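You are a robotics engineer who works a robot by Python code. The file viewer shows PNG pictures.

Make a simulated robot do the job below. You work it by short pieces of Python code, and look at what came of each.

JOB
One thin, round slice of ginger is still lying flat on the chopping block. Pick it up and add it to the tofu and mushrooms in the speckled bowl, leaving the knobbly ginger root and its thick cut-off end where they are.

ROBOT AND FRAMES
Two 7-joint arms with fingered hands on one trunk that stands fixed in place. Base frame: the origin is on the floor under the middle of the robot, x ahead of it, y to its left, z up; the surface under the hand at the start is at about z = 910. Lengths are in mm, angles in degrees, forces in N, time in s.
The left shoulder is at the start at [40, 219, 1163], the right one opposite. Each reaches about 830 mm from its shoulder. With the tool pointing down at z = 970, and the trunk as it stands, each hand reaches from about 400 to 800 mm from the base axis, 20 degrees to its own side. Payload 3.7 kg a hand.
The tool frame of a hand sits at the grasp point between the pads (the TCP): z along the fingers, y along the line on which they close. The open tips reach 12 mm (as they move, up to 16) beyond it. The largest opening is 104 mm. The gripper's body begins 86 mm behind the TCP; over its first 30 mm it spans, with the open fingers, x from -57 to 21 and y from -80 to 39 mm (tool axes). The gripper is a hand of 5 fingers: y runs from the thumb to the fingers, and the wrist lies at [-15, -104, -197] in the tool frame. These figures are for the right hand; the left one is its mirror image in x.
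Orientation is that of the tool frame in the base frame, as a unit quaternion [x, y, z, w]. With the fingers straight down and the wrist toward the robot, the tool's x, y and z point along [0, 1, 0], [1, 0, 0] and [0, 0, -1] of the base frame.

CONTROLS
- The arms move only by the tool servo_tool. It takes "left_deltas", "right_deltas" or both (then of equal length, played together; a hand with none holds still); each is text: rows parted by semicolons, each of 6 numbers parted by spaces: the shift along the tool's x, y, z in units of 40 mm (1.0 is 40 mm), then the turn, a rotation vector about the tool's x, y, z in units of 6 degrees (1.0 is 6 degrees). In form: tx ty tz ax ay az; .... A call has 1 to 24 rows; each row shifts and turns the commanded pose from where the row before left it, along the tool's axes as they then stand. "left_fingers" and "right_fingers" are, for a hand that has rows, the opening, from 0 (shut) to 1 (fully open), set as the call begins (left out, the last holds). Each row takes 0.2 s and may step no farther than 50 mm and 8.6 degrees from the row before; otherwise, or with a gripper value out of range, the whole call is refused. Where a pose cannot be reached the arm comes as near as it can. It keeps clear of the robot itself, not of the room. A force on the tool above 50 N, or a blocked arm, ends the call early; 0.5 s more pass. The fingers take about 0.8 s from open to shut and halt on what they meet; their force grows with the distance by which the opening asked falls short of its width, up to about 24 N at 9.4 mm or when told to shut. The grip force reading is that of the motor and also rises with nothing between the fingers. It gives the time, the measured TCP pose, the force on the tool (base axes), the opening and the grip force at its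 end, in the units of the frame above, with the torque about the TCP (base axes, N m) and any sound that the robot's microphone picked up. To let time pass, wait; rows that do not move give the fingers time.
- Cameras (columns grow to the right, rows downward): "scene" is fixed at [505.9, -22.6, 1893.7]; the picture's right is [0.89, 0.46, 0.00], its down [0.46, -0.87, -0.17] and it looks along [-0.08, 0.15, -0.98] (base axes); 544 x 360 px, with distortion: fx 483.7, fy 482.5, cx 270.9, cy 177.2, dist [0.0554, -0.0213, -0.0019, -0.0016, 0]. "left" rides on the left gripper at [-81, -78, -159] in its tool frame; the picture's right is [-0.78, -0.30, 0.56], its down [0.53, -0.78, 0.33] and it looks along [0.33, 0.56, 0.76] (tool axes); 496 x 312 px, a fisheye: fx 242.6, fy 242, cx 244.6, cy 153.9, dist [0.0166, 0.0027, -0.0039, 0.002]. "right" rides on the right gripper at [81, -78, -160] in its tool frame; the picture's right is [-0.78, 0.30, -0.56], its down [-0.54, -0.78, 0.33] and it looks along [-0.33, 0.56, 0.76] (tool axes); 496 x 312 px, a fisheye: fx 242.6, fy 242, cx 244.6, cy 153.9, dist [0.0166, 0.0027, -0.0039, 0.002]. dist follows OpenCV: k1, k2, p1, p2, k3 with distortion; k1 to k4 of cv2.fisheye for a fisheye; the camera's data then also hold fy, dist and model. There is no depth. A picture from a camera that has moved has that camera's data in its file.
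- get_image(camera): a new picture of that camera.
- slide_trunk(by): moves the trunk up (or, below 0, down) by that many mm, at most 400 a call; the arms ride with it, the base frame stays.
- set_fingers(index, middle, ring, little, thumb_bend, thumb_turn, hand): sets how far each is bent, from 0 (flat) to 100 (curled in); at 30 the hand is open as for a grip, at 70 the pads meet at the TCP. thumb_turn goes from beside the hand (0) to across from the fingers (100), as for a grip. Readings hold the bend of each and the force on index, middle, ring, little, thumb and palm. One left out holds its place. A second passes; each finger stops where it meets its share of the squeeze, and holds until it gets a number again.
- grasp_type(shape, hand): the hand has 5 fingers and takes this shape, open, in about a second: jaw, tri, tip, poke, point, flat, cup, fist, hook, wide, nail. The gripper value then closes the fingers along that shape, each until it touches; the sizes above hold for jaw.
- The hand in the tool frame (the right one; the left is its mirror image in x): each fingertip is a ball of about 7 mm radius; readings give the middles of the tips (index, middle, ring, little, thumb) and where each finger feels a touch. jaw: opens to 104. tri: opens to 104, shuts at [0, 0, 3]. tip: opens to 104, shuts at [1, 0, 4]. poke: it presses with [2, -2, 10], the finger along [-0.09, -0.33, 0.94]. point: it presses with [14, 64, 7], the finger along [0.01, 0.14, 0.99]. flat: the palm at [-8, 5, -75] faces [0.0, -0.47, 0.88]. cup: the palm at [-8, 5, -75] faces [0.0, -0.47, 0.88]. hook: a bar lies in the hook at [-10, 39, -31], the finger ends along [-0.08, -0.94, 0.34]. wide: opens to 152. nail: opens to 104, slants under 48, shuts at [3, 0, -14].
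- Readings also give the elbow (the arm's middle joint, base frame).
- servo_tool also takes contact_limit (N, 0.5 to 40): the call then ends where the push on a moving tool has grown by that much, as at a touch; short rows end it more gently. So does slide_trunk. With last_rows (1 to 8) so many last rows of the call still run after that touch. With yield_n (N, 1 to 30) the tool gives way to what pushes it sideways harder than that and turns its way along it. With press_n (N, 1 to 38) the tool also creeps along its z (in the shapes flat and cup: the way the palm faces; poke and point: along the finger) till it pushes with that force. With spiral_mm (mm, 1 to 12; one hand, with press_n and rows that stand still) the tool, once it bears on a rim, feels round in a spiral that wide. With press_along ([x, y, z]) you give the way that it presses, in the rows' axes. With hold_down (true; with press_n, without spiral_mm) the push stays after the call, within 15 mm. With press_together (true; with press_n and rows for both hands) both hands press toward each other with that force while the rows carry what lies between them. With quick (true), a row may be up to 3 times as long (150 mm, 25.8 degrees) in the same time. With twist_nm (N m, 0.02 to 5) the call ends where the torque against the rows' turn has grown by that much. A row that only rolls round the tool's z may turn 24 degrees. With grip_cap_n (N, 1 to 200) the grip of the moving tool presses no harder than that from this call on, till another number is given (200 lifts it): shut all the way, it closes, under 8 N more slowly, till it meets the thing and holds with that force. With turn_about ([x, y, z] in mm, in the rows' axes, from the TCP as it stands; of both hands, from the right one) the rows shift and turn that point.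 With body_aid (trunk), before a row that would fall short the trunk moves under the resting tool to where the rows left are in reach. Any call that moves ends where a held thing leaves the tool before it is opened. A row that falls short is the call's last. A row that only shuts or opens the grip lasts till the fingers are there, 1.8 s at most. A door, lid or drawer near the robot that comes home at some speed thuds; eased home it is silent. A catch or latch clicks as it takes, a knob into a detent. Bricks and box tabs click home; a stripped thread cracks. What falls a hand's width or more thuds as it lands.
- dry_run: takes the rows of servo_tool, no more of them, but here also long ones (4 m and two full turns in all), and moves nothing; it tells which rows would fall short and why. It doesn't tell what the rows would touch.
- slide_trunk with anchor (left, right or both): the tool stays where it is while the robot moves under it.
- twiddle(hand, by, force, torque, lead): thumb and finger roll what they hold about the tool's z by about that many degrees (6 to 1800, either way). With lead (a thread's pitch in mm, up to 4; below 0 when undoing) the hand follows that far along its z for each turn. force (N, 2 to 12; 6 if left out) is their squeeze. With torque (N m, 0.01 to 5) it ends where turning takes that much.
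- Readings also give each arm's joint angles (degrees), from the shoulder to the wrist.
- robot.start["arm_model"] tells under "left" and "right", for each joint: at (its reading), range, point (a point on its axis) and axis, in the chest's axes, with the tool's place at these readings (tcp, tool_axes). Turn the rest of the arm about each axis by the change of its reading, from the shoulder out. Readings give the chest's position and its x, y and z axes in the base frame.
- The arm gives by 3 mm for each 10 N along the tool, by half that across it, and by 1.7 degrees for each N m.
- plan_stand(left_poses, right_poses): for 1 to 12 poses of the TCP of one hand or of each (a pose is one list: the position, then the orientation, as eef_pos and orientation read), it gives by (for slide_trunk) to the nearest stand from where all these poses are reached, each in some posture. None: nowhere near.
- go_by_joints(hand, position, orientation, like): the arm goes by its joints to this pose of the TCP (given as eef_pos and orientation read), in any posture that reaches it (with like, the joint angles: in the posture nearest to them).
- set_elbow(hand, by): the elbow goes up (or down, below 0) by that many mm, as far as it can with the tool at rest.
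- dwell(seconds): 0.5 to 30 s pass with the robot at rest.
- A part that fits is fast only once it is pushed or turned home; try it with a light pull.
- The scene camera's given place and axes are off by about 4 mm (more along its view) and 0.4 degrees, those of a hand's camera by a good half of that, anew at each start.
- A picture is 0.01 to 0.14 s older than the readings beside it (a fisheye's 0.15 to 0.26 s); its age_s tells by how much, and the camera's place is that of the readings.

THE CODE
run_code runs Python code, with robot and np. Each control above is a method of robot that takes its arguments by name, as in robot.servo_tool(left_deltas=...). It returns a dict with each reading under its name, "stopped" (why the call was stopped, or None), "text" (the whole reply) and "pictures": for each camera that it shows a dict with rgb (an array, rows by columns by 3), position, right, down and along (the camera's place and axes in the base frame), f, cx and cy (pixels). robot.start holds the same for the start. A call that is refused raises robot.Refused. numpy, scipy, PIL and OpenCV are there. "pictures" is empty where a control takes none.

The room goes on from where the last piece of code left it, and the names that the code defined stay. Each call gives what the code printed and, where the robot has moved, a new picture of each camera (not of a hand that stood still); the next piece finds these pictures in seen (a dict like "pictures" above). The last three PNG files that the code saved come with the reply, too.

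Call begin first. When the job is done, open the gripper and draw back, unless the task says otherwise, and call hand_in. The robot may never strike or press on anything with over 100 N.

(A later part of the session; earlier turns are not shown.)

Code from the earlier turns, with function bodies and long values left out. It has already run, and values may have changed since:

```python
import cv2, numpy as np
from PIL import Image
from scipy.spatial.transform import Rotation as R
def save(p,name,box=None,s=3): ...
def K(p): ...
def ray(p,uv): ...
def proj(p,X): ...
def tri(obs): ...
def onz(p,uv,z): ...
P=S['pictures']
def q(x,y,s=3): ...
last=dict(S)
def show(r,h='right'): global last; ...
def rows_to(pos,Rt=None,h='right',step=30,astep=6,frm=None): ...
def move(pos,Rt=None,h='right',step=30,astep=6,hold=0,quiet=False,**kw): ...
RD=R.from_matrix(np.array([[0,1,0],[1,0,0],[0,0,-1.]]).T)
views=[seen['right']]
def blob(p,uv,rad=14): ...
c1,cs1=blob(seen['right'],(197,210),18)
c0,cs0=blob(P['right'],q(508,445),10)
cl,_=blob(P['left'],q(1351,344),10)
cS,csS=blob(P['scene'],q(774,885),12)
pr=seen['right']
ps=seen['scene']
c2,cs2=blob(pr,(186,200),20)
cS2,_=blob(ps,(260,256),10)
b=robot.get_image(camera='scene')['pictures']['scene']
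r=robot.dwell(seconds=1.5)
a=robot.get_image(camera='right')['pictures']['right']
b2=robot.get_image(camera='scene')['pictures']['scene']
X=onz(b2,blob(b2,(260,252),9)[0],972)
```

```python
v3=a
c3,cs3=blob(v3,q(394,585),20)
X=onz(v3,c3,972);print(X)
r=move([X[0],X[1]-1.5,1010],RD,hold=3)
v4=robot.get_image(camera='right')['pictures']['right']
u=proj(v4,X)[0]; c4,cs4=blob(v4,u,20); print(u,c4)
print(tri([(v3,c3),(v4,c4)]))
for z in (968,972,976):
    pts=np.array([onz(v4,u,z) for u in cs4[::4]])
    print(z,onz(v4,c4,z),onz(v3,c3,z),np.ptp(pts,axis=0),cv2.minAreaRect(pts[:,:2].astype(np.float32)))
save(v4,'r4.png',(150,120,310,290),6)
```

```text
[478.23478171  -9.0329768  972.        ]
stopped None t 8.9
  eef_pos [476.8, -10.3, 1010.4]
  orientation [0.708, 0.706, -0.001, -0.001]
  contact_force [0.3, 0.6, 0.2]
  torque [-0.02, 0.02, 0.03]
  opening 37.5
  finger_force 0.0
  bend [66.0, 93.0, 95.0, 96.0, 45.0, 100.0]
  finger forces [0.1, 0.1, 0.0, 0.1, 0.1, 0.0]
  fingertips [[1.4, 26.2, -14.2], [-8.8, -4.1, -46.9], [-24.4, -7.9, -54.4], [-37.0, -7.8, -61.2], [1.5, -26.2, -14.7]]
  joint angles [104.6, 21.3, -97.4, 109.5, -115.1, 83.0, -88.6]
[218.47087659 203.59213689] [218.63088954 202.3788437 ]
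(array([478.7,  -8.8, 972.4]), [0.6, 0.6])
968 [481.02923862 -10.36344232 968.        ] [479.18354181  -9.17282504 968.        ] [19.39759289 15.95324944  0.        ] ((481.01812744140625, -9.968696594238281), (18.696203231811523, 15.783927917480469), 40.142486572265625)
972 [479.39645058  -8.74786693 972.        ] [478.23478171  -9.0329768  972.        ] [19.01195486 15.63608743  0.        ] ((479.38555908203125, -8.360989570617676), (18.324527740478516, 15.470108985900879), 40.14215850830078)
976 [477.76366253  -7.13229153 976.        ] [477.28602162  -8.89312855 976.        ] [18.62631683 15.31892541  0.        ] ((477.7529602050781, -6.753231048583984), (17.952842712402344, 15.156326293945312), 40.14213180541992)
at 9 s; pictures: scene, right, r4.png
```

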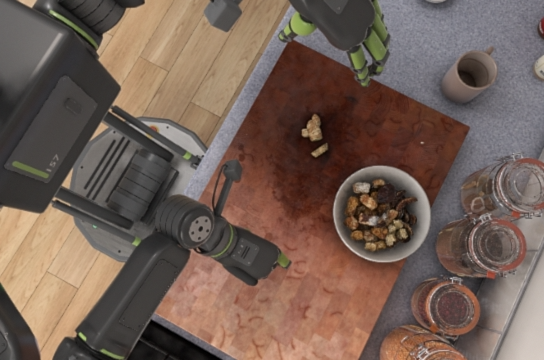

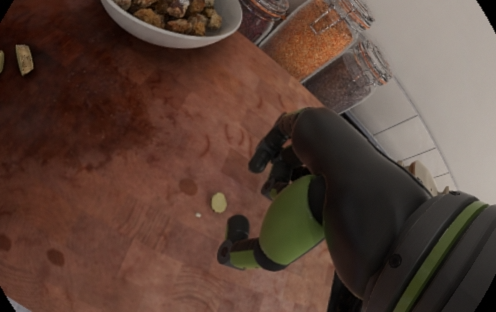

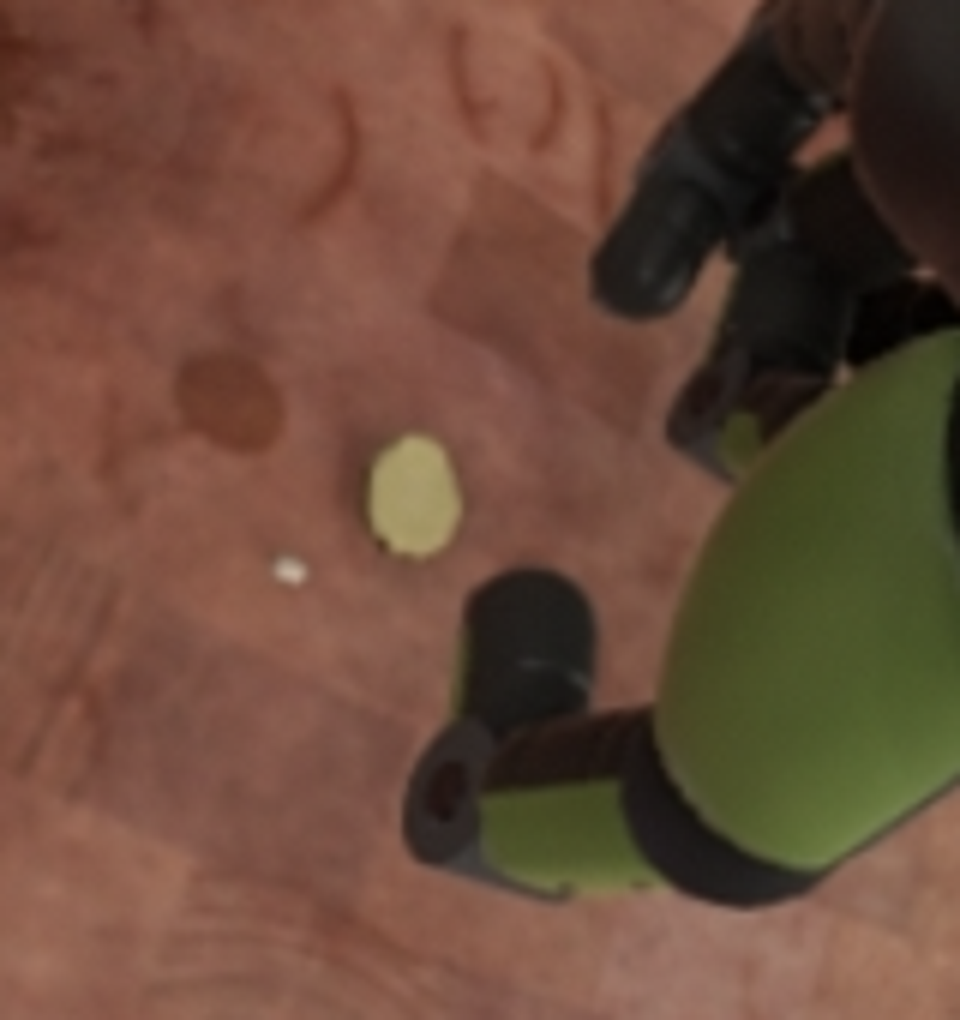

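```python
for v,cs in ((v3,cs3),(v4,cs4)):
    pts=np.array([onz(v,u,972) for u in cs])[:,:2]
    print(cv2.fitEllipse(pts.astype(np.float32)))
    print([(a,round(float(np.ptp(pts@[np.cos(np.radians(a)),np.sin(np.radians(a))])),1)) for a in range(0,180,15)])
def tips(h='right'):
    return np.array(last[h+'_eef_pos'])+R.from_quat(last[h+'_orientation']).apply(np.array(last[h+'_fingertips']))
def overlay(p,name,box,s=6,pts=None):
    im=np.array(Image.fromarray(np.array(p['rgb'],dtype=np.uint8)).crop(box).resize(((box[2]-box[0])*s,(box[3]-box[1])*s),Image.BICUBIC))
    T=tips()[[0,4]]
    for X in T:
        u=proj(p,X)[0]; rr=7*p['f']/np.linalg.norm(X-p['position'])
        c=tuple(int(x) for x in (u-box[:2]+.5)*s)
        cv2.circle(im,c,int(rr*s),(255,0,0),1); cv2.circle(im,c,2,(255,0,0),-1)
    if pts is not None:
        for u in proj(p,np.array(pts,float)):
            cv2.circle(im,tuple(int(x) for x in (u-box[:2]+.5)*s),3,(0,255,255),-1)
    Image.fromarray(im).save(name)
overlay(v4,'o4.png',(170,130,310,280))
def top(p,name,c,z=972,half=40,s=10):
    g=np.linspace(half,-half,2*half*s)
    XX,YY=np.meshgrid(g,g,indexing='ij')
    W=np.stack([XX+c[0],YY+c[1],np.full_like(XX,z)],-1).reshape(-1,3)
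    u=proj(p,W).reshape(len(g),len(g),2).astype(np.float32)
    im=cv2.remap(np.array(p['rgb'],dtype=np.uint8),u[...,0],u[...,1],cv2.INTER_CUBIC)
    cv2.drawMarker(im,(half*s,half*s),(255,0,0),cv2.MARKER_CROSS,20,1)
    Image.fromarray(im).save(name)
top(v3,'t3.png',(479,-9))
for yaw in (60,75,90,105):
    Rt=R.from_euler('z',yaw,degrees=True)*RD
    print(yaw,robot.dry_run(right_deltas=';'.join(rows_to([479,-9,966],Rt)))['text'])
```

```text
((478.31982421875, -9.026839256286621), (15.258357048034668, 18.810535430908203), 104.95684814453125)
[(0, 19.0), (15, 18.9), (30, 18.7), (45, 18.0), (60, 17.1), (75, 16.5), (90, 15.8), (105, 15.5), (120, 15.5), (135, 16.6), (150, 17.9), (165, 18.4)]
((479.5040283203125, -8.814234733581543), (14.914986610412598, 18.78586769104004), 107.0903549194336)
[(0, 19.1), (15, 18.9), (30, 18.7), (45, 18.1), (60, 17.0), (75, 16.3), (90, 15.7), (105, 15.4), (120, 15.4), (135, 16.0), (150, 17.5), (165, 18.5)]
60 every row is in reach
right fingertips at the last pose, as now bent (base frame): [[491.0, 14.0, 979.0], [486.0, -18.0, 1012.0], [498.0, -28.0, 1020.0], [508.0, -35.0, 1026.0], [466.0, -32.0, 980.0]]
75 right hand would fall short: row 12, 13 (row 12: joint 7 at its end (1 is at the shoulder); short by 3.0 mm and 6.0 degrees; another posture of the arm reaches the last pose; with body_aid the robot looks for a place from which the rows are in reach)
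right fingertips at the last pose, as now bent (base frame): [[485.0, 16.0, 979.0], [488.0, -16.0, 1012.0], [503.0, -23.0, 1020.0], [514.0, -27.0, 1026.0], [473.0, -34.0, 980.0]]
90 right hand would fall short: row 12, 13, 14, 15, 16 (row 12: joint 7 at its end (1 is at the shoulder); short by 3.0 mm and 5.0 degrees; another posture of the arm reaches the last pose; with body_aid the robot looks for a place from which the rows are in reach)
right fingertips at the last pose, as now bent (base frame): [[478.0, 17.0, 979.0], [490.0, -13.0, 1012.0], [506.0, -16.0, 1020.0], [518.0, -17.0, 1026.0], [480.0, -35.0, 980.0]]
105 right hand would fall short: row 12, 13, 14, 15, 16, 17, 18 (row 12: joint 7 at its end (1 is at the shoulder); short by 2.0 mm and 6.0 degrees; another posture of the arm reaches the last pose; with body_aid the robot looks for a place from which the rows are in reach)
right fingertips at the last pose, as now bent (base frame): [[471.0, 15.0, 978.0], [490.0, -11.0, 1011.0], [506.0, -10.0, 1019.0], [518.0, -8.0, 1025.0], [486.0, -35.0, 979.0]]
at 9 s; pictures: scene, o4.png, t3.png
```

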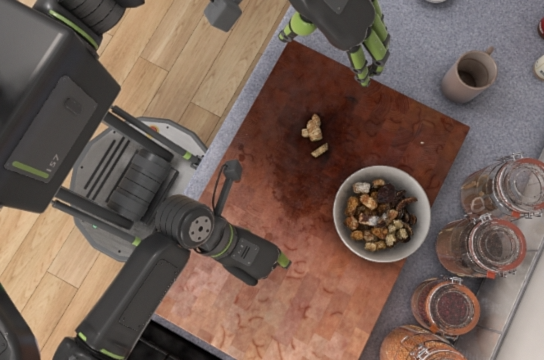

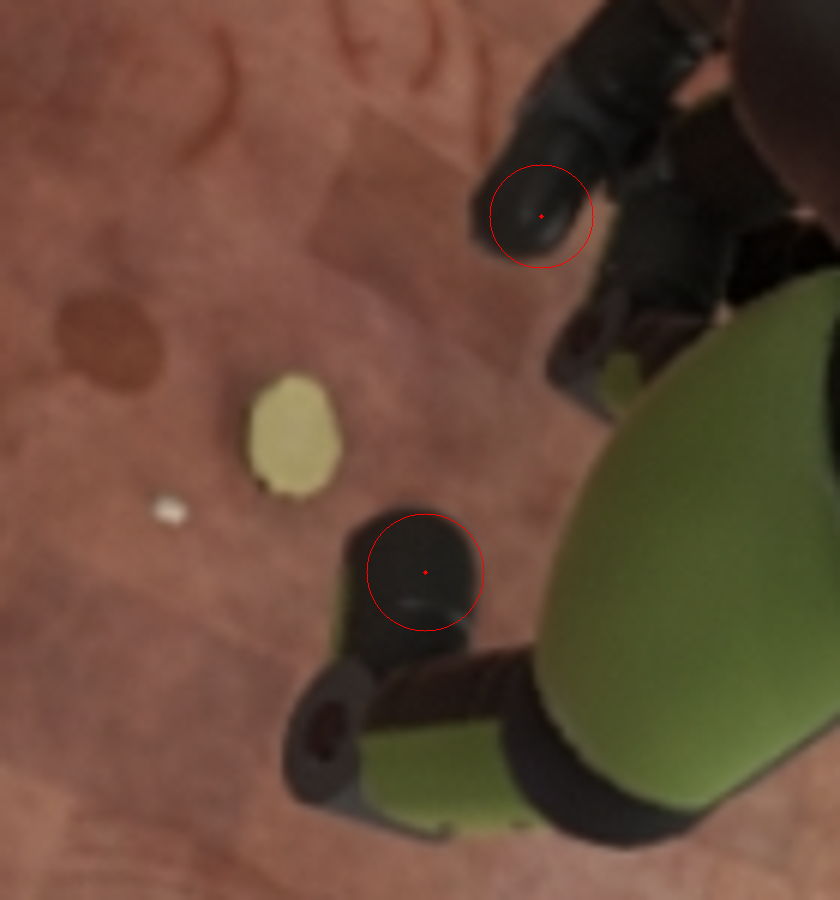

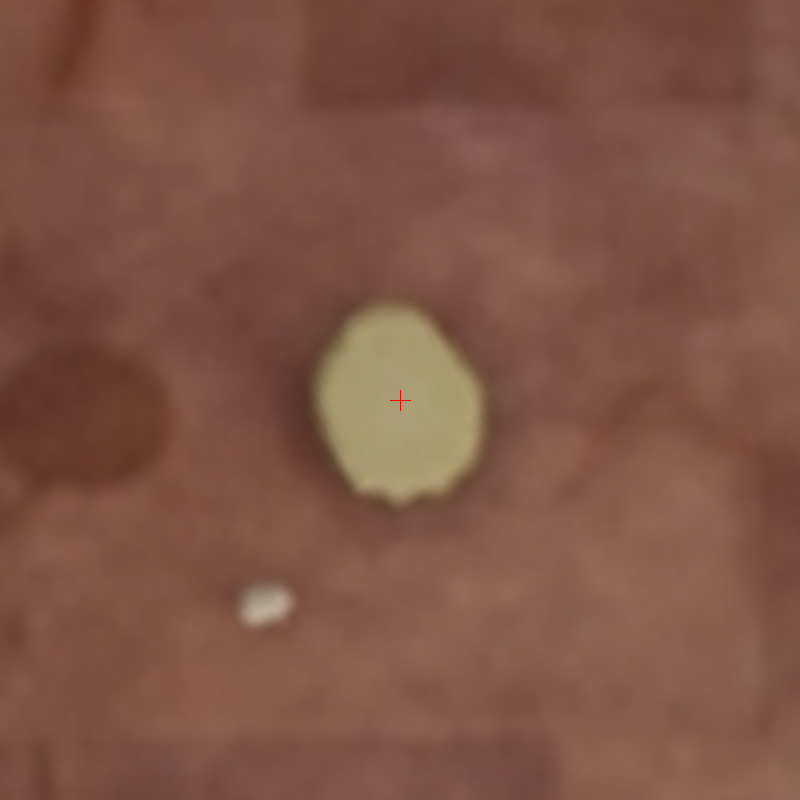

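```python
Y=lambda a:R.from_euler('z',a,degrees=True)*RD
for yaw in (-50,-65):
    rows=rows_to([479,-9,1010],Y(yaw))+rows_to([479,-9,960],Y(yaw),frm=(np.array([479,-9,1010.]),Y(yaw)))
    print(yaw,robot.dry_run(right_deltas=';'.join(rows))['text'])
rows=rows_to([479,-9,1010],Y(-65),step=200,astep=20)+rows_to([479,-9,1100],Y(-65),step=200,frm=(np.array([479,-9,1010.]),Y(-65)))+rows_to([635,150,1100],Y(10),step=50,astep=10,frm=(np.array([479,-9,1100.]),Y(-65)))+rows_to([635,150,1030],Y(10),step=50,frm=(np.array([635,150,1100.]),Y(10)))
print(robot.dry_run(right_deltas=';'.join(rows))['text'])
print(last['right_joint angles'],last['right_elbow'])
```

```text
-50 every row is in reach
right fingertips at the last pose, as now bent (base frame): [[499.0, -28.0, 973.0], [471.0, -12.0, 1006.0], [457.0, -20.0, 1014.0], [447.0, -27.0, 1020.0], [464.0, 11.0, 974.0]]
-65 every row is in reach
right fingertips at the last pose, as now bent (base frame): [[493.0, -32.0, 973.0], [470.0, -10.0, 1006.0], [455.0, -14.0, 1014.0], [443.0, -18.0, 1020.0], [470.0, 14.0, 974.0]]
right hand would fall short: row 13 (row 13: joint 2 at its end (1 is at the shoulder); short by 6.0 mm and 2.0 degrees; another posture of the arm reaches the last pose; with body_aid the robot looks for a place from which the rows are in reach)
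right fingertips at the last pose, as now bent (base frame): [[661.0, 156.0, 1043.0], [634.0, 140.0, 1076.0], [634.0, 124.0, 1084.0], [635.0, 112.0, 1090.0], [610.0, 146.0, 1044.0]]
[104.6, 21.3, -97.4, 109.5, -115.1, 83.0, -88.6] [335.6, -317.7, 1236.1]
at 9 s; pictures: scene
```

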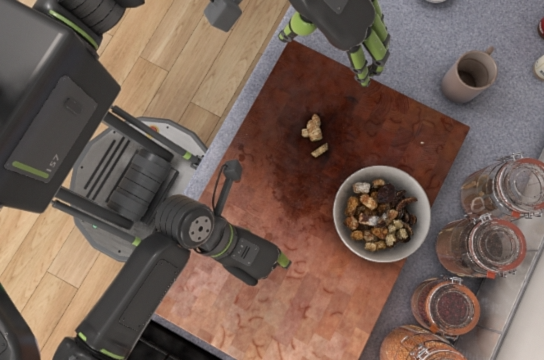

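```python
print(robot.dry_run(left_deltas=';'.join(rows_to([420,380,1307],None,'left')))['text'])
r=move([420,380,1307],None,'left',quiet=True); print(r['stopped'],r['left_eef_pos'])
obs=[]
def look(X0):
    v=robot.get_image(camera='right')['pictures']['right']
    c,cs=blob(v,proj(v,X0)[0],20)
    return v,c,cs
X0=np.array([479,-9,972.])
obs=[(v3,c3),(v4,c4)]
for yaw in (-32,-65):
    r=move([479,-10,1010],Y(yaw),hold=3,astep=5)
    v,c,cs=look(X0); obs.append((v,c)); print(onz(v,c,972))
print(tri(obs))
```

```text
every row is in reach
left fingertips at the last pose, as now bent (base frame): [[476.0, 373.0, 1306.0], [477.0, 390.0, 1305.0], [478.0, 407.0, 1309.0], [475.0, 422.0, 1328.0], [359.0, 379.0, 1307.0]]
None [417.3, 378.3, 1309.2]
stopped None t 13.2
  eef_pos [480.5, -10.6, 1009.3]
  orientation [0.874, 0.486, -0.001, 0.001]
  contact_force [0.4, -0.6, -0.4]
  torque [-0.02, 0.02, -0.01]
  opening 37.5
  finger_force 0.2
  bend [66.0, 93.0, 95.0, 96.0, 45.0, 100.0]
  finger forces [0.0, 0.0, 0.0, 0.0, 0.0, 0.1]
  fingertips [[1.4, 26.2, -14.2], [-8.8, -4.1, -46.9], [-24.4, -7.9, -54.4], [-37.0, -7.8, -61.2], [1.5, -26.2, -14.7]]
  joint angles [104.5, 10.8, -98.0, 99.5, -109.3, 100.7, -62.3]
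[481.26029249  -9.61693956 972.        ]
stopped None t 15.3
  eef_pos [479.2, -10.3, 1010.2]
  orientation [0.977, 0.215, -0.001, -0.002]
  contact_force [0.4, -0.1, 0.1]
  torque [0.02, 0.01, 0.02]
  opening 37.5
  finger_force 0.0
  bend [66.0, 93.0, 95.0, 96.0, 45.0, 100.0]
  finger forces [0.1, 0.1, 0.0, 0.1, 0.0, 0.1]
  fingertips [[1.4, 26.2, -14.2], [-8.8, -4.1, -46.9], [-24.4, -7.9, -54.4], [-37.0, -7.8, -61.2], [1.5, -26.2, -14.7]]
  joint angles [111.5, -0.2, -108.1, 83.2, -88.2, 105.1, -38.2]
[481.26363226  -9.19884832 972.        ]
(array([480.3,  -9.8, 970.1]), [1.8, 0.3, 1.3, 0.7])
at 15 s; pictures: scene, right, left
```

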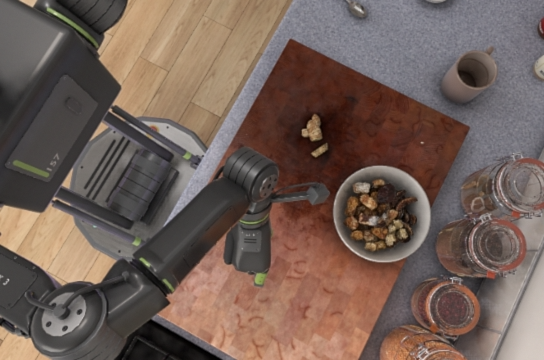

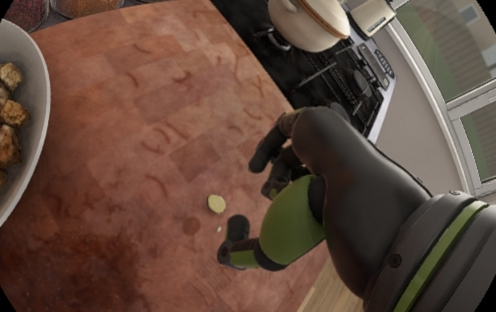

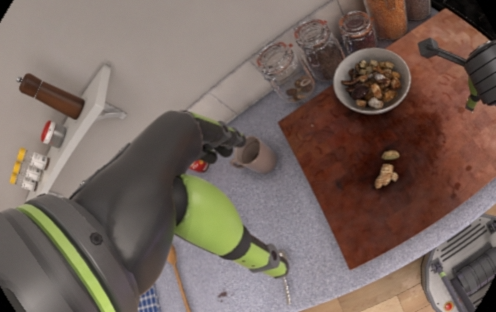

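```python
X0=np.array([479.7,-10.4,971.])
r=move([477.9,-11.2,976],Y(-65),step=10,hold=3,right_fingers=0.25,contact_limit=4)
v,c,cs=look(X0); obs.append((v,c)); print(c,onz(v,c,971),tri(obs),tips()[[0,4]])
overlay(v,'o5.png',(190,140,300,260),8,pts=[X0])
```

```text
stopped None t 17.4
  eef_pos [477.1, -11.7, 975.6]
  orientation [0.976, 0.216, -0.001, -0.002]
  contact_force [-0.5, -0.9, -0.1]
  torque [-0.02, 0.0, 0.01]
  opening 25.3
  finger_force 0.2
  bend [71.0, 93.0, 95.0, 96.0, 50.0, 100.0]
  finger forces [0.0, 0.0, 0.0, 0.0, 0.1, 0.1]
  fingertips [[2.4, 20.3, -13.7], [-8.8, -4.1, -46.9], [-24.4, -7.1, -56.2], [-35.4, -7.5, -62.1], [2.0, -20.7, -15.6]]
  joint angles [108.2, -0.5, -110.2, 84.4, -90.4, 102.6, -35.7]
[235.12598207 195.10798656] [481.69661796 -11.91195819 971.        ] (array([480.6, -10.2, 970.4]), [2.2, 0.8, 0.9, 0.3, 2.1]) [[487.88006799 -29.1390611  989.20916169]
 [470.22282872   7.85651232 991.28748995]]
at 17 s; pictures: scene, right, o5.png
```

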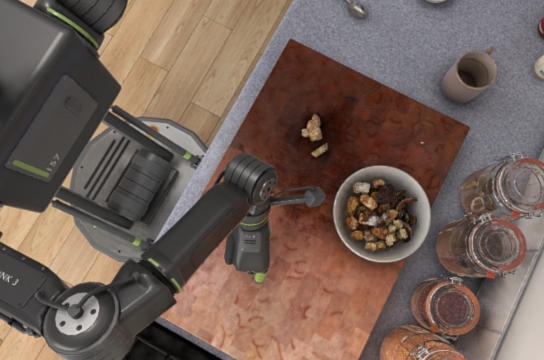

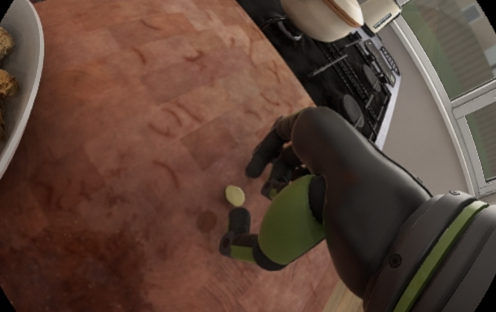

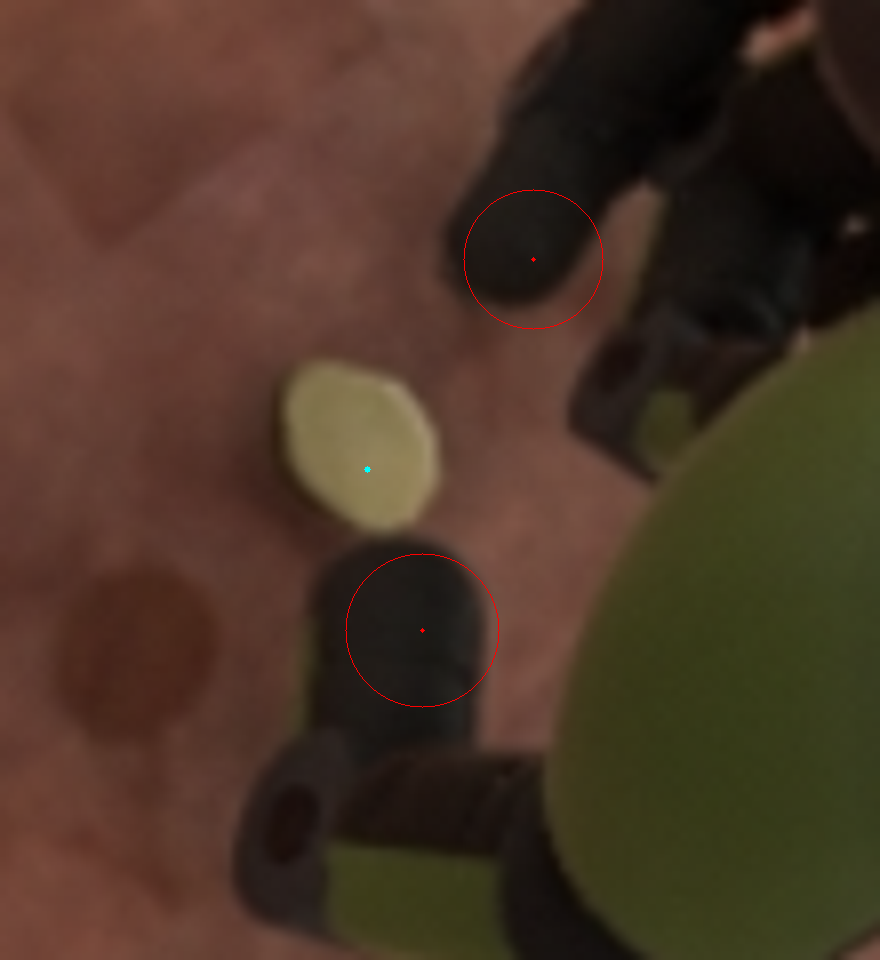

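```python
r=move([477.5,-11.7,968],Y(-65),step=4,hold=1,contact_limit=2)
r=robot.servo_tool(right_deltas=';'.join(['0 0 0 0 0 0']*8),press_n=3); show(r); print(r['text'][-900:])
v,c,cs=look(X0); print(c,onz(v,c,971),tips()[[0,4]])
overlay(v,'o6.png',(190,140,300,260),8,pts=[X0])
```

```text
stopped None t 18.2
  eef_pos [479.1, -10.7, 967.3]
  orientation [0.976, 0.217, 0.003, 0.003]
  contact_force [0.6, 0.2, 0.1]
  torque [0.02, 0.0, 0.05]
  opening 25.3
  finger_force 0.0
  bend [71.0, 93.0, 95.0, 96.0, 50.0, 100.0]
  finger forces [0.0, 0.1, 0.0, 0.0, 0.1, 0.0]
  fingertips [[2.4, 20.3, -13.7], [-8.8, -4.1, -46.9], [-24.4, -7.1, -56.2], [-35.4, -7.5, -62.1], [2.0, -20.7, -15.6]]
  joint angles [107.5, -0.9, -111.0, 84.4, -91.3, 102.1, -34.9]
stopped None t 20.2
  eef_pos [478.5, -11.4, 961.2]
  orientation [0.977, 0.215, 0.004, 0.003]
  contact_force [-0.3, -0.5, 2.1]
  torque [-0.03, 0.0, -0.04]
  opening 26.6
  finger_force 0.0
  bend [71.0, 93.0, 95.0, 96.0, 50.0, 100.0]
  finger forces [2.2, 0.1, 0.0, 0.0, 0.0, 0.1]
  fingertips [[1.7, 19.8, -13.4], [-8.8, -4.1, -46.9], [-24.4, -7.1, -56.2], [-35.4, -7.5, -62.1], [3.5, -21.2, -15.6]]
  joint angles [106.9, -1.0, -111.4, 84.4, -91.7, 101.7, -34.5]
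, 25.0]
left_elbow: [167.1, 489.8, 1272.5]
right_eef_pos: [478.5, -11.4, 961.2]
right_orientation: [0.977, 0.215, 0.004, 0.003]
right_contact_force: [-0.3, -0.5, 2.1]
right_mean force: [-0.22, -0.06, 1.33]
right_torque: [-0.03, 0.0, -0.04]
right_opening: 26.6
right_finger_force: 0.0
right_shape: nail
right_bend: [71.0, 93.0, 95.0, 96.0, 50.0, 100.0]
right_finger forces: [2.2, 0.1, 0.0, 0.0, 0.0, 0.1]
right_fingertips: [[1.7, 19.8, -13.4], [-8.8, -4.1, -46.9], [-24.4, -7.1, -56.2], [-35.4, -7.5, -62.1], [3.5, -21.2, -15.6]]
right_touch: [[5.8, 16.3, -6.9], -, -, -, -]
right_joint angles: [106.9, -1.0, -111.4, 84.4, -91.7, 101.7, -34.5]
right_elbow: [344.2, -196.6, 1248.4]
right joints allow a turn about the tool's z of: [240.0, -120.0]
trunk travel left (down, up): [-400.0, 71.0]
chest position: [1.4, 2.0, 1161.0]
chest axes: [[1.0, 0.0, -0.0017], [0.0, 1.0, -0.002], [0.0017, 0.002, 1.0]]
[244.87844767 193.1333729 ] [482.06170306 -11.18833231 971.        ] [[488.23220591 -28.60142729 974.76042283]
 [472.63573097   9.3750936  976.66143055]]
at 20 s; pictures: scene, right, o6.png
```

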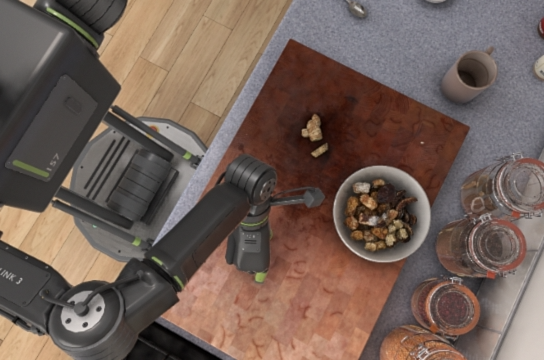

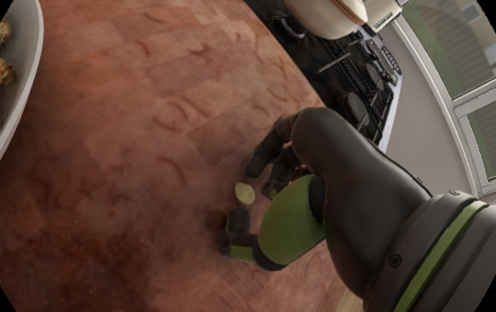

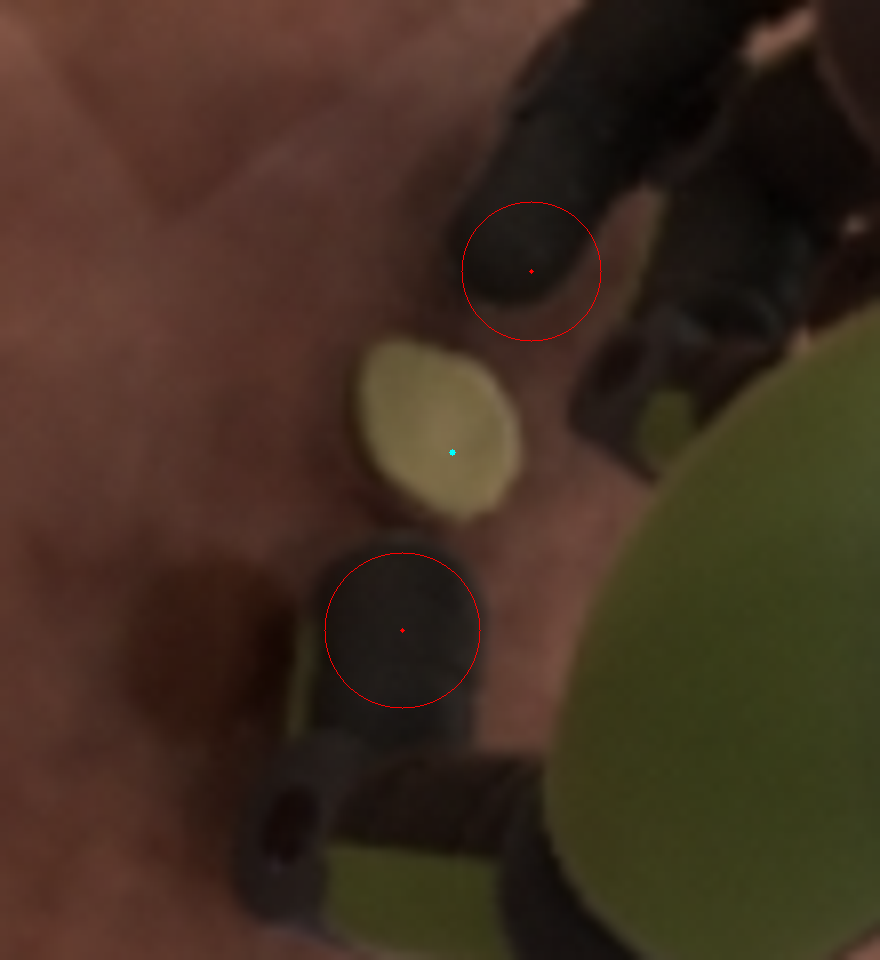

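```python
Z=lambda n:';'.join(['0 0 0 0 0 0']*n)
r=robot.servo_tool(right_deltas=Z(5),press_n=3); show(r); print(r.get('right_touch'))
r=robot.servo_tool(right_deltas=Z(8),press_n=3,right_fingers=0,grip_cap_n=5); show(r); print(r.get('right_touch'))
v=robot.get_image(camera='right')['pictures']['right']
overlay(v,'o7.png',(190,140,300,260),8)
```

```text
stopped None t 21.4
  eef_pos [478.3, -11.0, 961.3]
  orientation [0.976, 0.216, 0.004, 0.003]
  contact_force [0.8, 0.2, 2.2]
  torque [-0.03, -0.02, 0.02]
  opening 26.5
  finger_force 0.1
  bend [71.0, 93.0, 95.0, 96.0, 50.0, 100.0]
  finger forces [2.9, 0.0, 0.0, 0.0, 0.1, 0.0]
  fingertips [[1.7, 19.8, -13.4], [-8.8, -4.1, -46.9], [-24.4, -7.1, -56.2], [-35.4, -7.5, -62.1], [1.6, -21.3, -14.6]]
  joint angles [107.0, -1.0, -111.3, 84.5, -91.7, 101.7, -34.4]
[[6.1, 16.5, -7.6], None, None, None, None]
stopped None t 23.4
  eef_pos [478.1, -10.0, 962.1]
  orientation [0.976, 0.216, 0.004, 0.002]
  contact_force [1.0, 2.6, 3.9]
  torque [-0.05, -0.03, 0.0]
  opening 10.9
  finger_force 5.3
  bend [74.0, 98.0, 100.0, 100.0, 50.0, 100.0]
  finger forces [8.0, 0.1, 0.1, 0.0, 6.8, 0.0]
  fingertips [[2.2, 11.8, -14.2], [-8.6, -2.8, -54.9], [-24.4, -7.2, -62.7], [-36.7, -6.6, -68.4], [3.3, -14.1, -15.6]]
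  joint angles [107.0, -1.0, -111.3, 84.5, -91.7, 101.6, -34.5]
[[2.2, 8.1, -7.8], None, None, None, [-0.1, -8.7, -8.0]]
at 23 s; pictures: scene, right, o7.png
```

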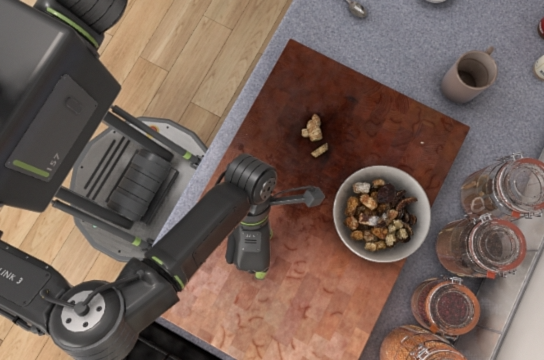

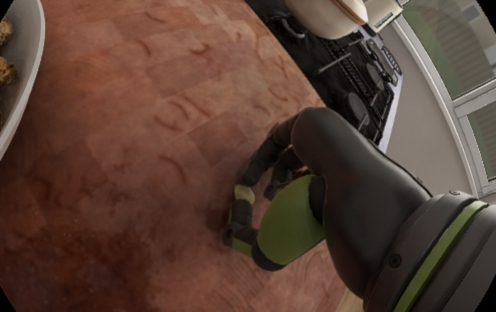

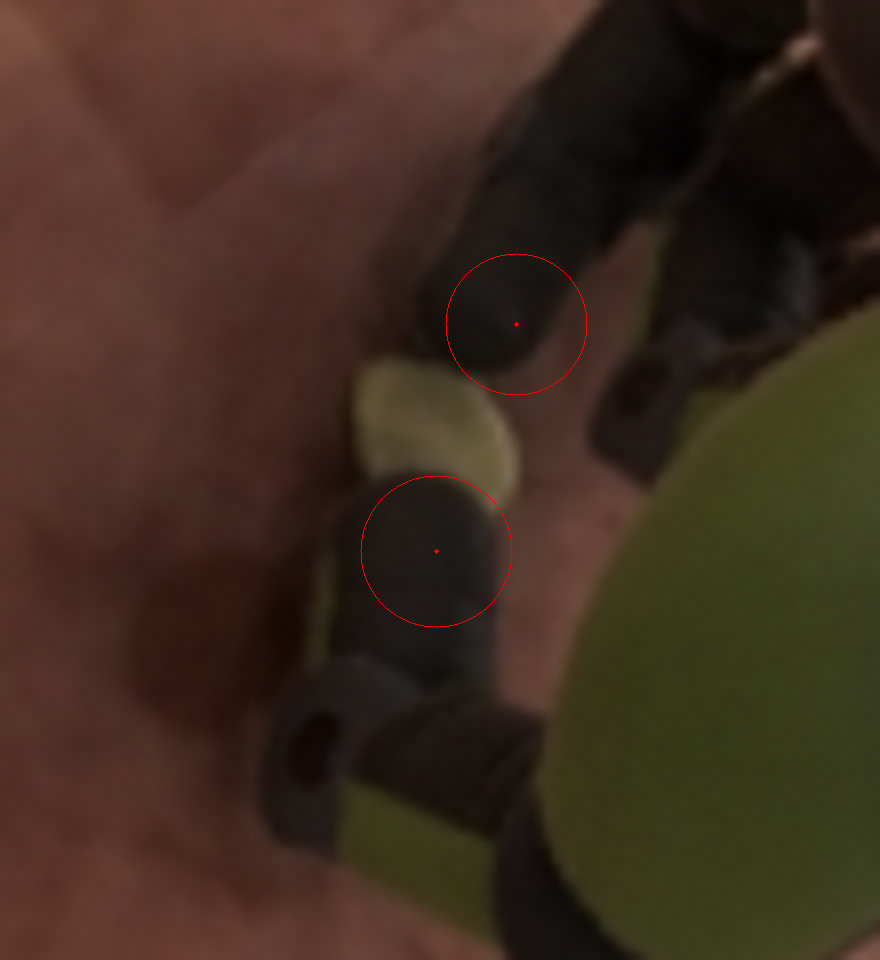

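```python
r=robot.servo_tool(right_deltas='0 0 -0.1 0 0 0;0 0 -0.15 0 0 0;0 0 -0.2 0 0 0;0 0 -0.2 0 0 0;0 0 0 0 0 0;0 0 0 0 0 0'); show(r); print(r.get('right_touch'))
v=robot.get_image(camera='right')['pictures']['right']
overlay(v,'o8.png',(190,140,300,260),8)
```

```text
stopped None t 24.7
  eef_pos [479.8, -11.8, 985.2]
  orientation [0.976, 0.216, 0.003, 0.002]
  contact_force [-0.8, -1.0, -0.2]
  torque [-0.02, 0.01, 0.01]
  opening 10.7
  finger_force 5.2
  bend [74.0, 99.0, 100.0, 100.0, 50.0, 100.0]
  finger forces [4.7, 0.0, 0.1, 0.0, 4.9, 0.0]
  fingertips [[2.2, 11.8, -14.2], [-9.3, -3.3, -56.5], [-24.5, -5.6, -64.5], [-37.1, -5.9, -68.6], [3.3, -14.1, -15.6]]
  joint angles [109.3, -0.5, -109.7, 84.4, -90.1, 103.5, -35.9]
[[0.8, 6.7, -8.3], None, None, None, [-0.6, -9.1, -8.3]]
at 25 s; pictures: scene, right, o8.png
```

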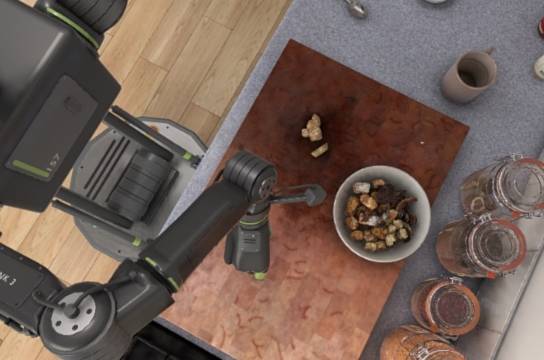

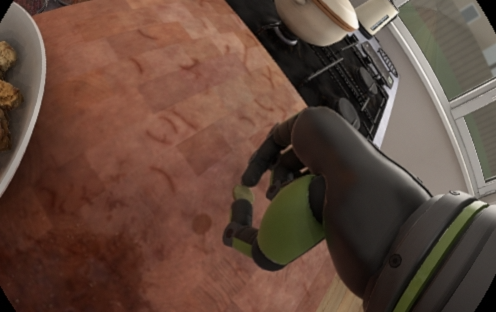

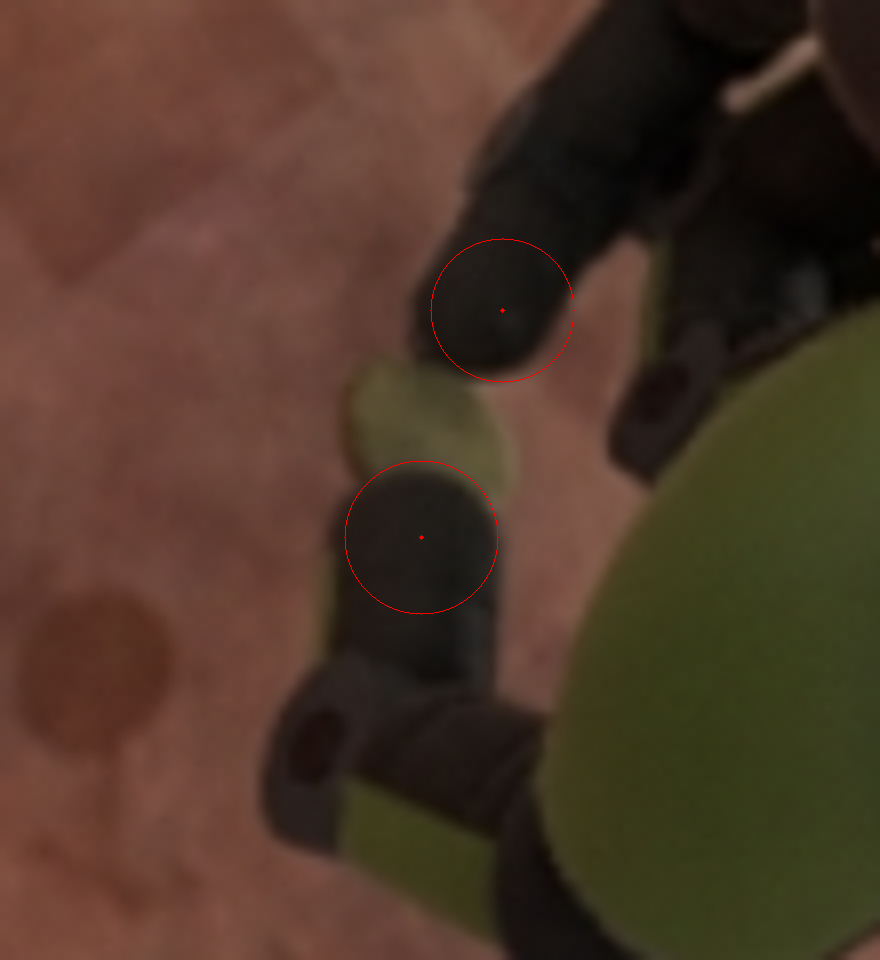

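```python
from scipy.optimize import least_squares
rim=[(P['scene'],[q(1000,636),q(1145,496),q(1292,645),q(1150,787),q(1043,538),q(1250,744)]),
     (P['left'],[q(873,385),q(1000,255),q(1110,350),q(975,478)]),
     (P['right'],[q(253,130),q(350,56),q(470,150)])]
def res(x):
    return [np.linalg.norm(onz(p,u,x[2])[:2]-x[:2])-x[3] for p,us in rim for u in us]
f=least_squares(res,[640,150,1030,85]); print(f.x,np.round(f.fun,1))
p0=np.array(last['right_eef_pos'])
rows=rows_to([500,20,1010],Y(25),astep=10)+rows_to([520,40,1075],Y(30),frm=(np.array([500,20,1010.]),Y(25)))+rows_to([632,145,1075],Y(30),step=50,frm=(np.array([520,40,1075.]),Y(30)))+rows_to([632,145,1015],Y(30),frm=(np.array([632,145,1075.]),Y(30)))
print(robot.dry_run(right_deltas=';'.join(rows))['text'])
r=move([495,15,1005],Y(25),astep=4,hold=1)
```

```text
[ 639.82071244  152.50844506 1026.3205084    87.33575405] [ 1.  -4.6 -1.7  4.7 -4.   0.6 -1.2 -0.8  1.2  0.5  5.6  4.1 -5.5]
every row is in reach
right fingertips at the last pose, as now bent (base frame): [[640.0, 155.0, 1030.0], [633.0, 137.0, 1073.0], [638.0, 121.0, 1080.0], [644.0, 111.0, 1085.0], [617.0, 142.0, 1031.0]]
stopped None t 30.3
  eef_pos [493.4, 16.0, 1006.6]
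  orientation [0.538, 0.843, -0.001, 0.002]
  contact_force [0.6, 0.9, 0.8]
  torque [0.0, 0.01, 0.0]
  opening 8.9
  finger_force 5.4
  bend [74.0, 99.0, 100.0, 100.0, 50.0, 100.0]
  finger forces [5.2, 0.0, 0.1, 0.0, 5.4, 0.0]
  fingertips [[3.4, 10.5, -13.3], [-9.3, -3.3, -56.5], [-24.8, -4.4, -64.2], [-37.1, -5.9, -68.6], [2.4, -14.9, -14.1]]
  joint angles [110.5, 21.9, -106.3, 104.5, -108.0, 58.5, -113.3]
at 30 s; pictures: scene, right
```

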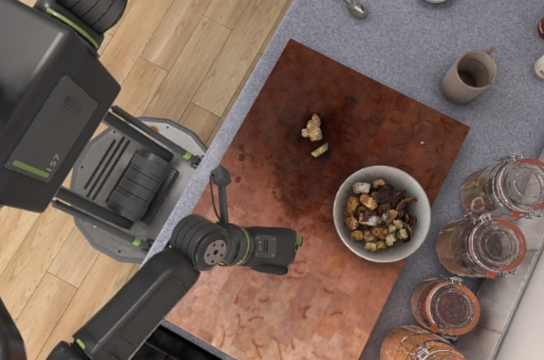

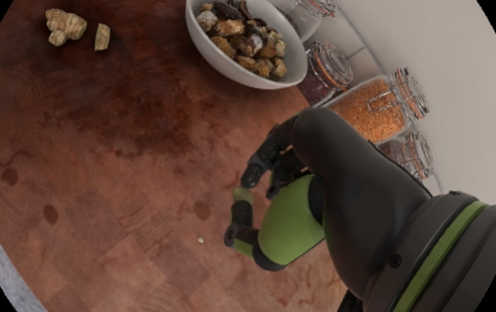

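```python
overlay(seen['right'],'o9.png',(190,140,300,260),8)
p1=np.array([520,42,1058.]);p2=np.array([632,146,1058.])
rows=rows_to(p1,Y(30),step=14)+rows_to(p2,Y(30),step=16,frm=(p1,Y(30)))+['0 0 0 0 0 0']*2
print(len(rows))
r=robot.servo_tool(right_deltas=';'.join(rows)); show(r); print(r.get('right_touch'))
vb=robot.get_image(camera='right')['pictures']['right']
overlay(vb,'o10.png',(130,90,330,290),5)
```

```text
17
stopped None t 34.2
  eef_pos [632.5, 144.5, 1059.0]
  orientation [0.5, 0.866, 0.0, -0.001]
  contact_force [1.1, 0.1, -0.4]
  torque [-0.02, -0.02, 0.02]
  opening 9.7
  finger_force 5.1
  bend [74.0, 99.0, 100.0, 100.0, 50.0, 100.0]
  finger forces [4.9, 0.0, 0.1, 0.1, 5.0, 0.0]
  fingertips [[3.1, 10.4, -13.6], [-9.3, -3.3, -56.5], [-24.8, -4.4, -64.2], [-37.1, -5.9, -68.6], [2.4, -14.9, -14.1]]
  joint angles [101.8, -13.5, -93.9, 34.0, -90.1, 60.6, -159.6]
[[1.2, 6.2, -8.0], None, None, None, [0.8, -9.4, -8.3]]
at 34 s; pictures: scene, right, o9.png, o10.png
```

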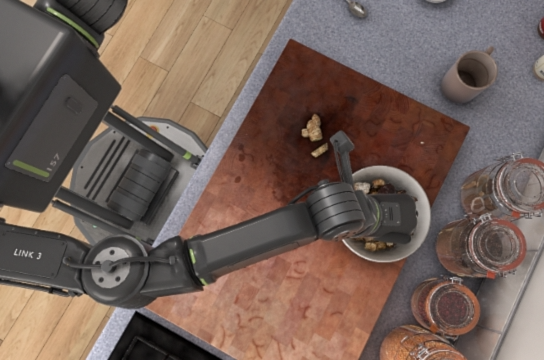

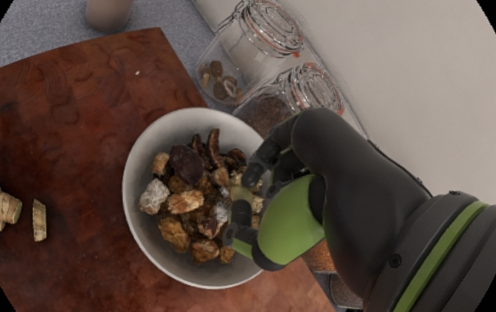

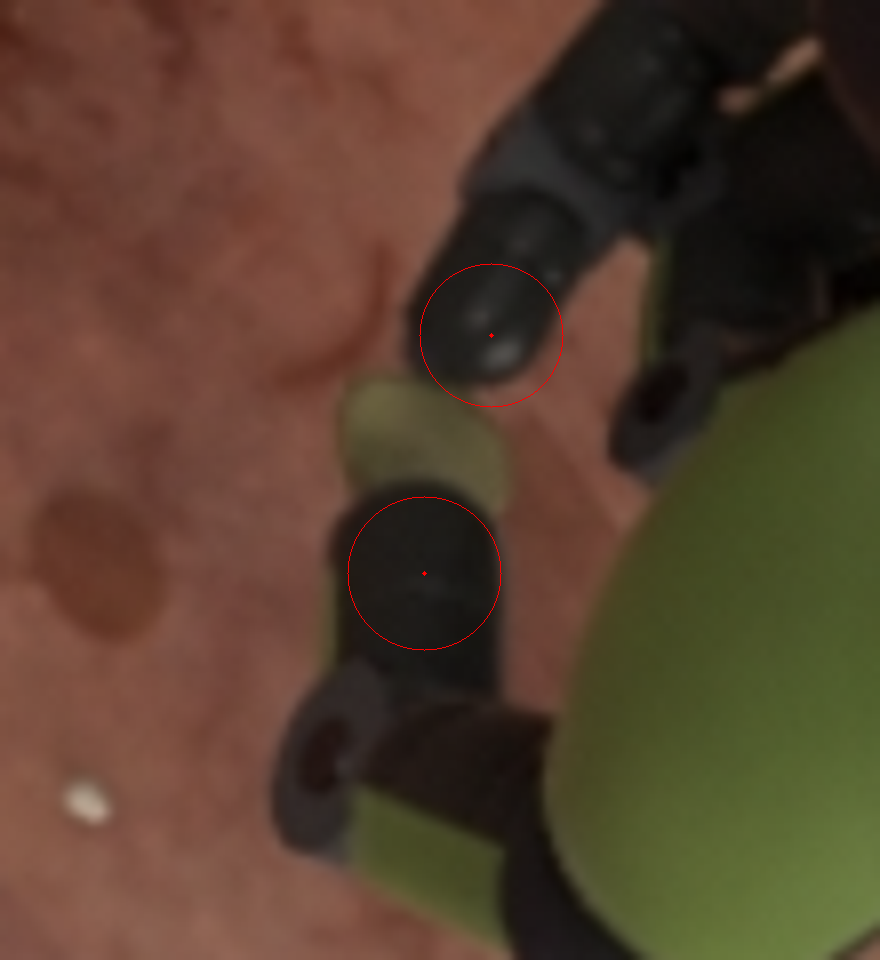

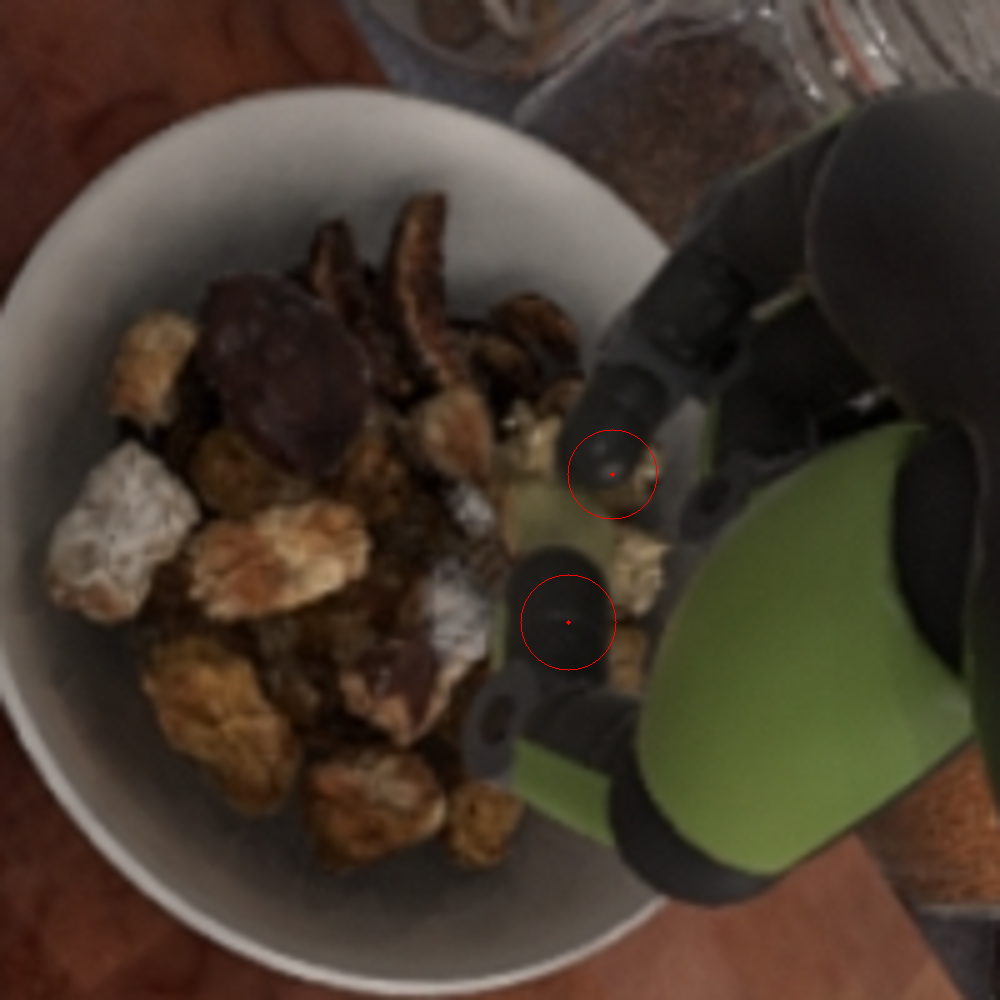

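```python
qq=lambda x,y:(130+(x+.5)/5-.5,90+(y+.5)/5-.5)
print('white tofu',tri([(vb,qq(122,525)),(P['left'],q(993,441)),(P['right'],q(293,160))]))
print('white mush',tri([(vb,qq(455,610)),(P['left'],q(1015,355)),(P['right'],q(375,156))]))
print('orange',tri([(vb,qq(280,555)),(P['left'],q(998,402)),(P['right'],q(330,153))]))
print('dark',tri([(vb,qq(285,365)),(P['left'],q(950,397)),(P['right'],q(320,122))]))
r=move([635,149,1024],Y(30),step=6,hold=2,contact_limit=2); print(r.get('right_touch'))
vc=robot.get_image(camera='right')['pictures']['right']
overlay(vc,'o11.png',(130,90,330,290),5)
```

```text
white tofu (array([ 586.6,  183.2, 1016.5]), [3.2, 4.3, 2.5])
white mush (array([ 632.8,  137.6, 1017.3]), [3.1, 4.5, 2.4])
orange (array([ 608. ,  165. , 1019.8]), [2.5, 3.4, 1.7])
dark (array([ 628.9,  192.5, 1020.9]), [3.5, 5.3, 3.2])
stopped None t 36.8
  eef_pos [635.2, 149.8, 1023.7]
  orientation [0.5, 0.866, 0.0, -0.001]
  contact_force [0.6, -0.3, 0.1]
  torque [0.04, -0.01, -0.02]
  opening 9.7
  finger_force 4.9
  bend [74.0, 99.0, 100.0, 100.0, 50.0, 100.0]
  finger forces [4.9, 0.0, 0.1, 0.0, 5.0, 0.0]
  fingertips [[3.1, 10.4, -13.6], [-9.3, -3.3, -56.5], [-24.8, -4.4, -64.2], [-37.1, -5.9, -68.6], [2.4, -14.9, -14.1]]
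  joint angles [98.5, -13.9, -95.5, 34.4, -91.8, 57.5, -158.3]
[[1.1, 6.0, -7.6], None, None, None, [0.6, -10.2, -7.1]]
at 37 s; pictures: scene, right, o11.png
```

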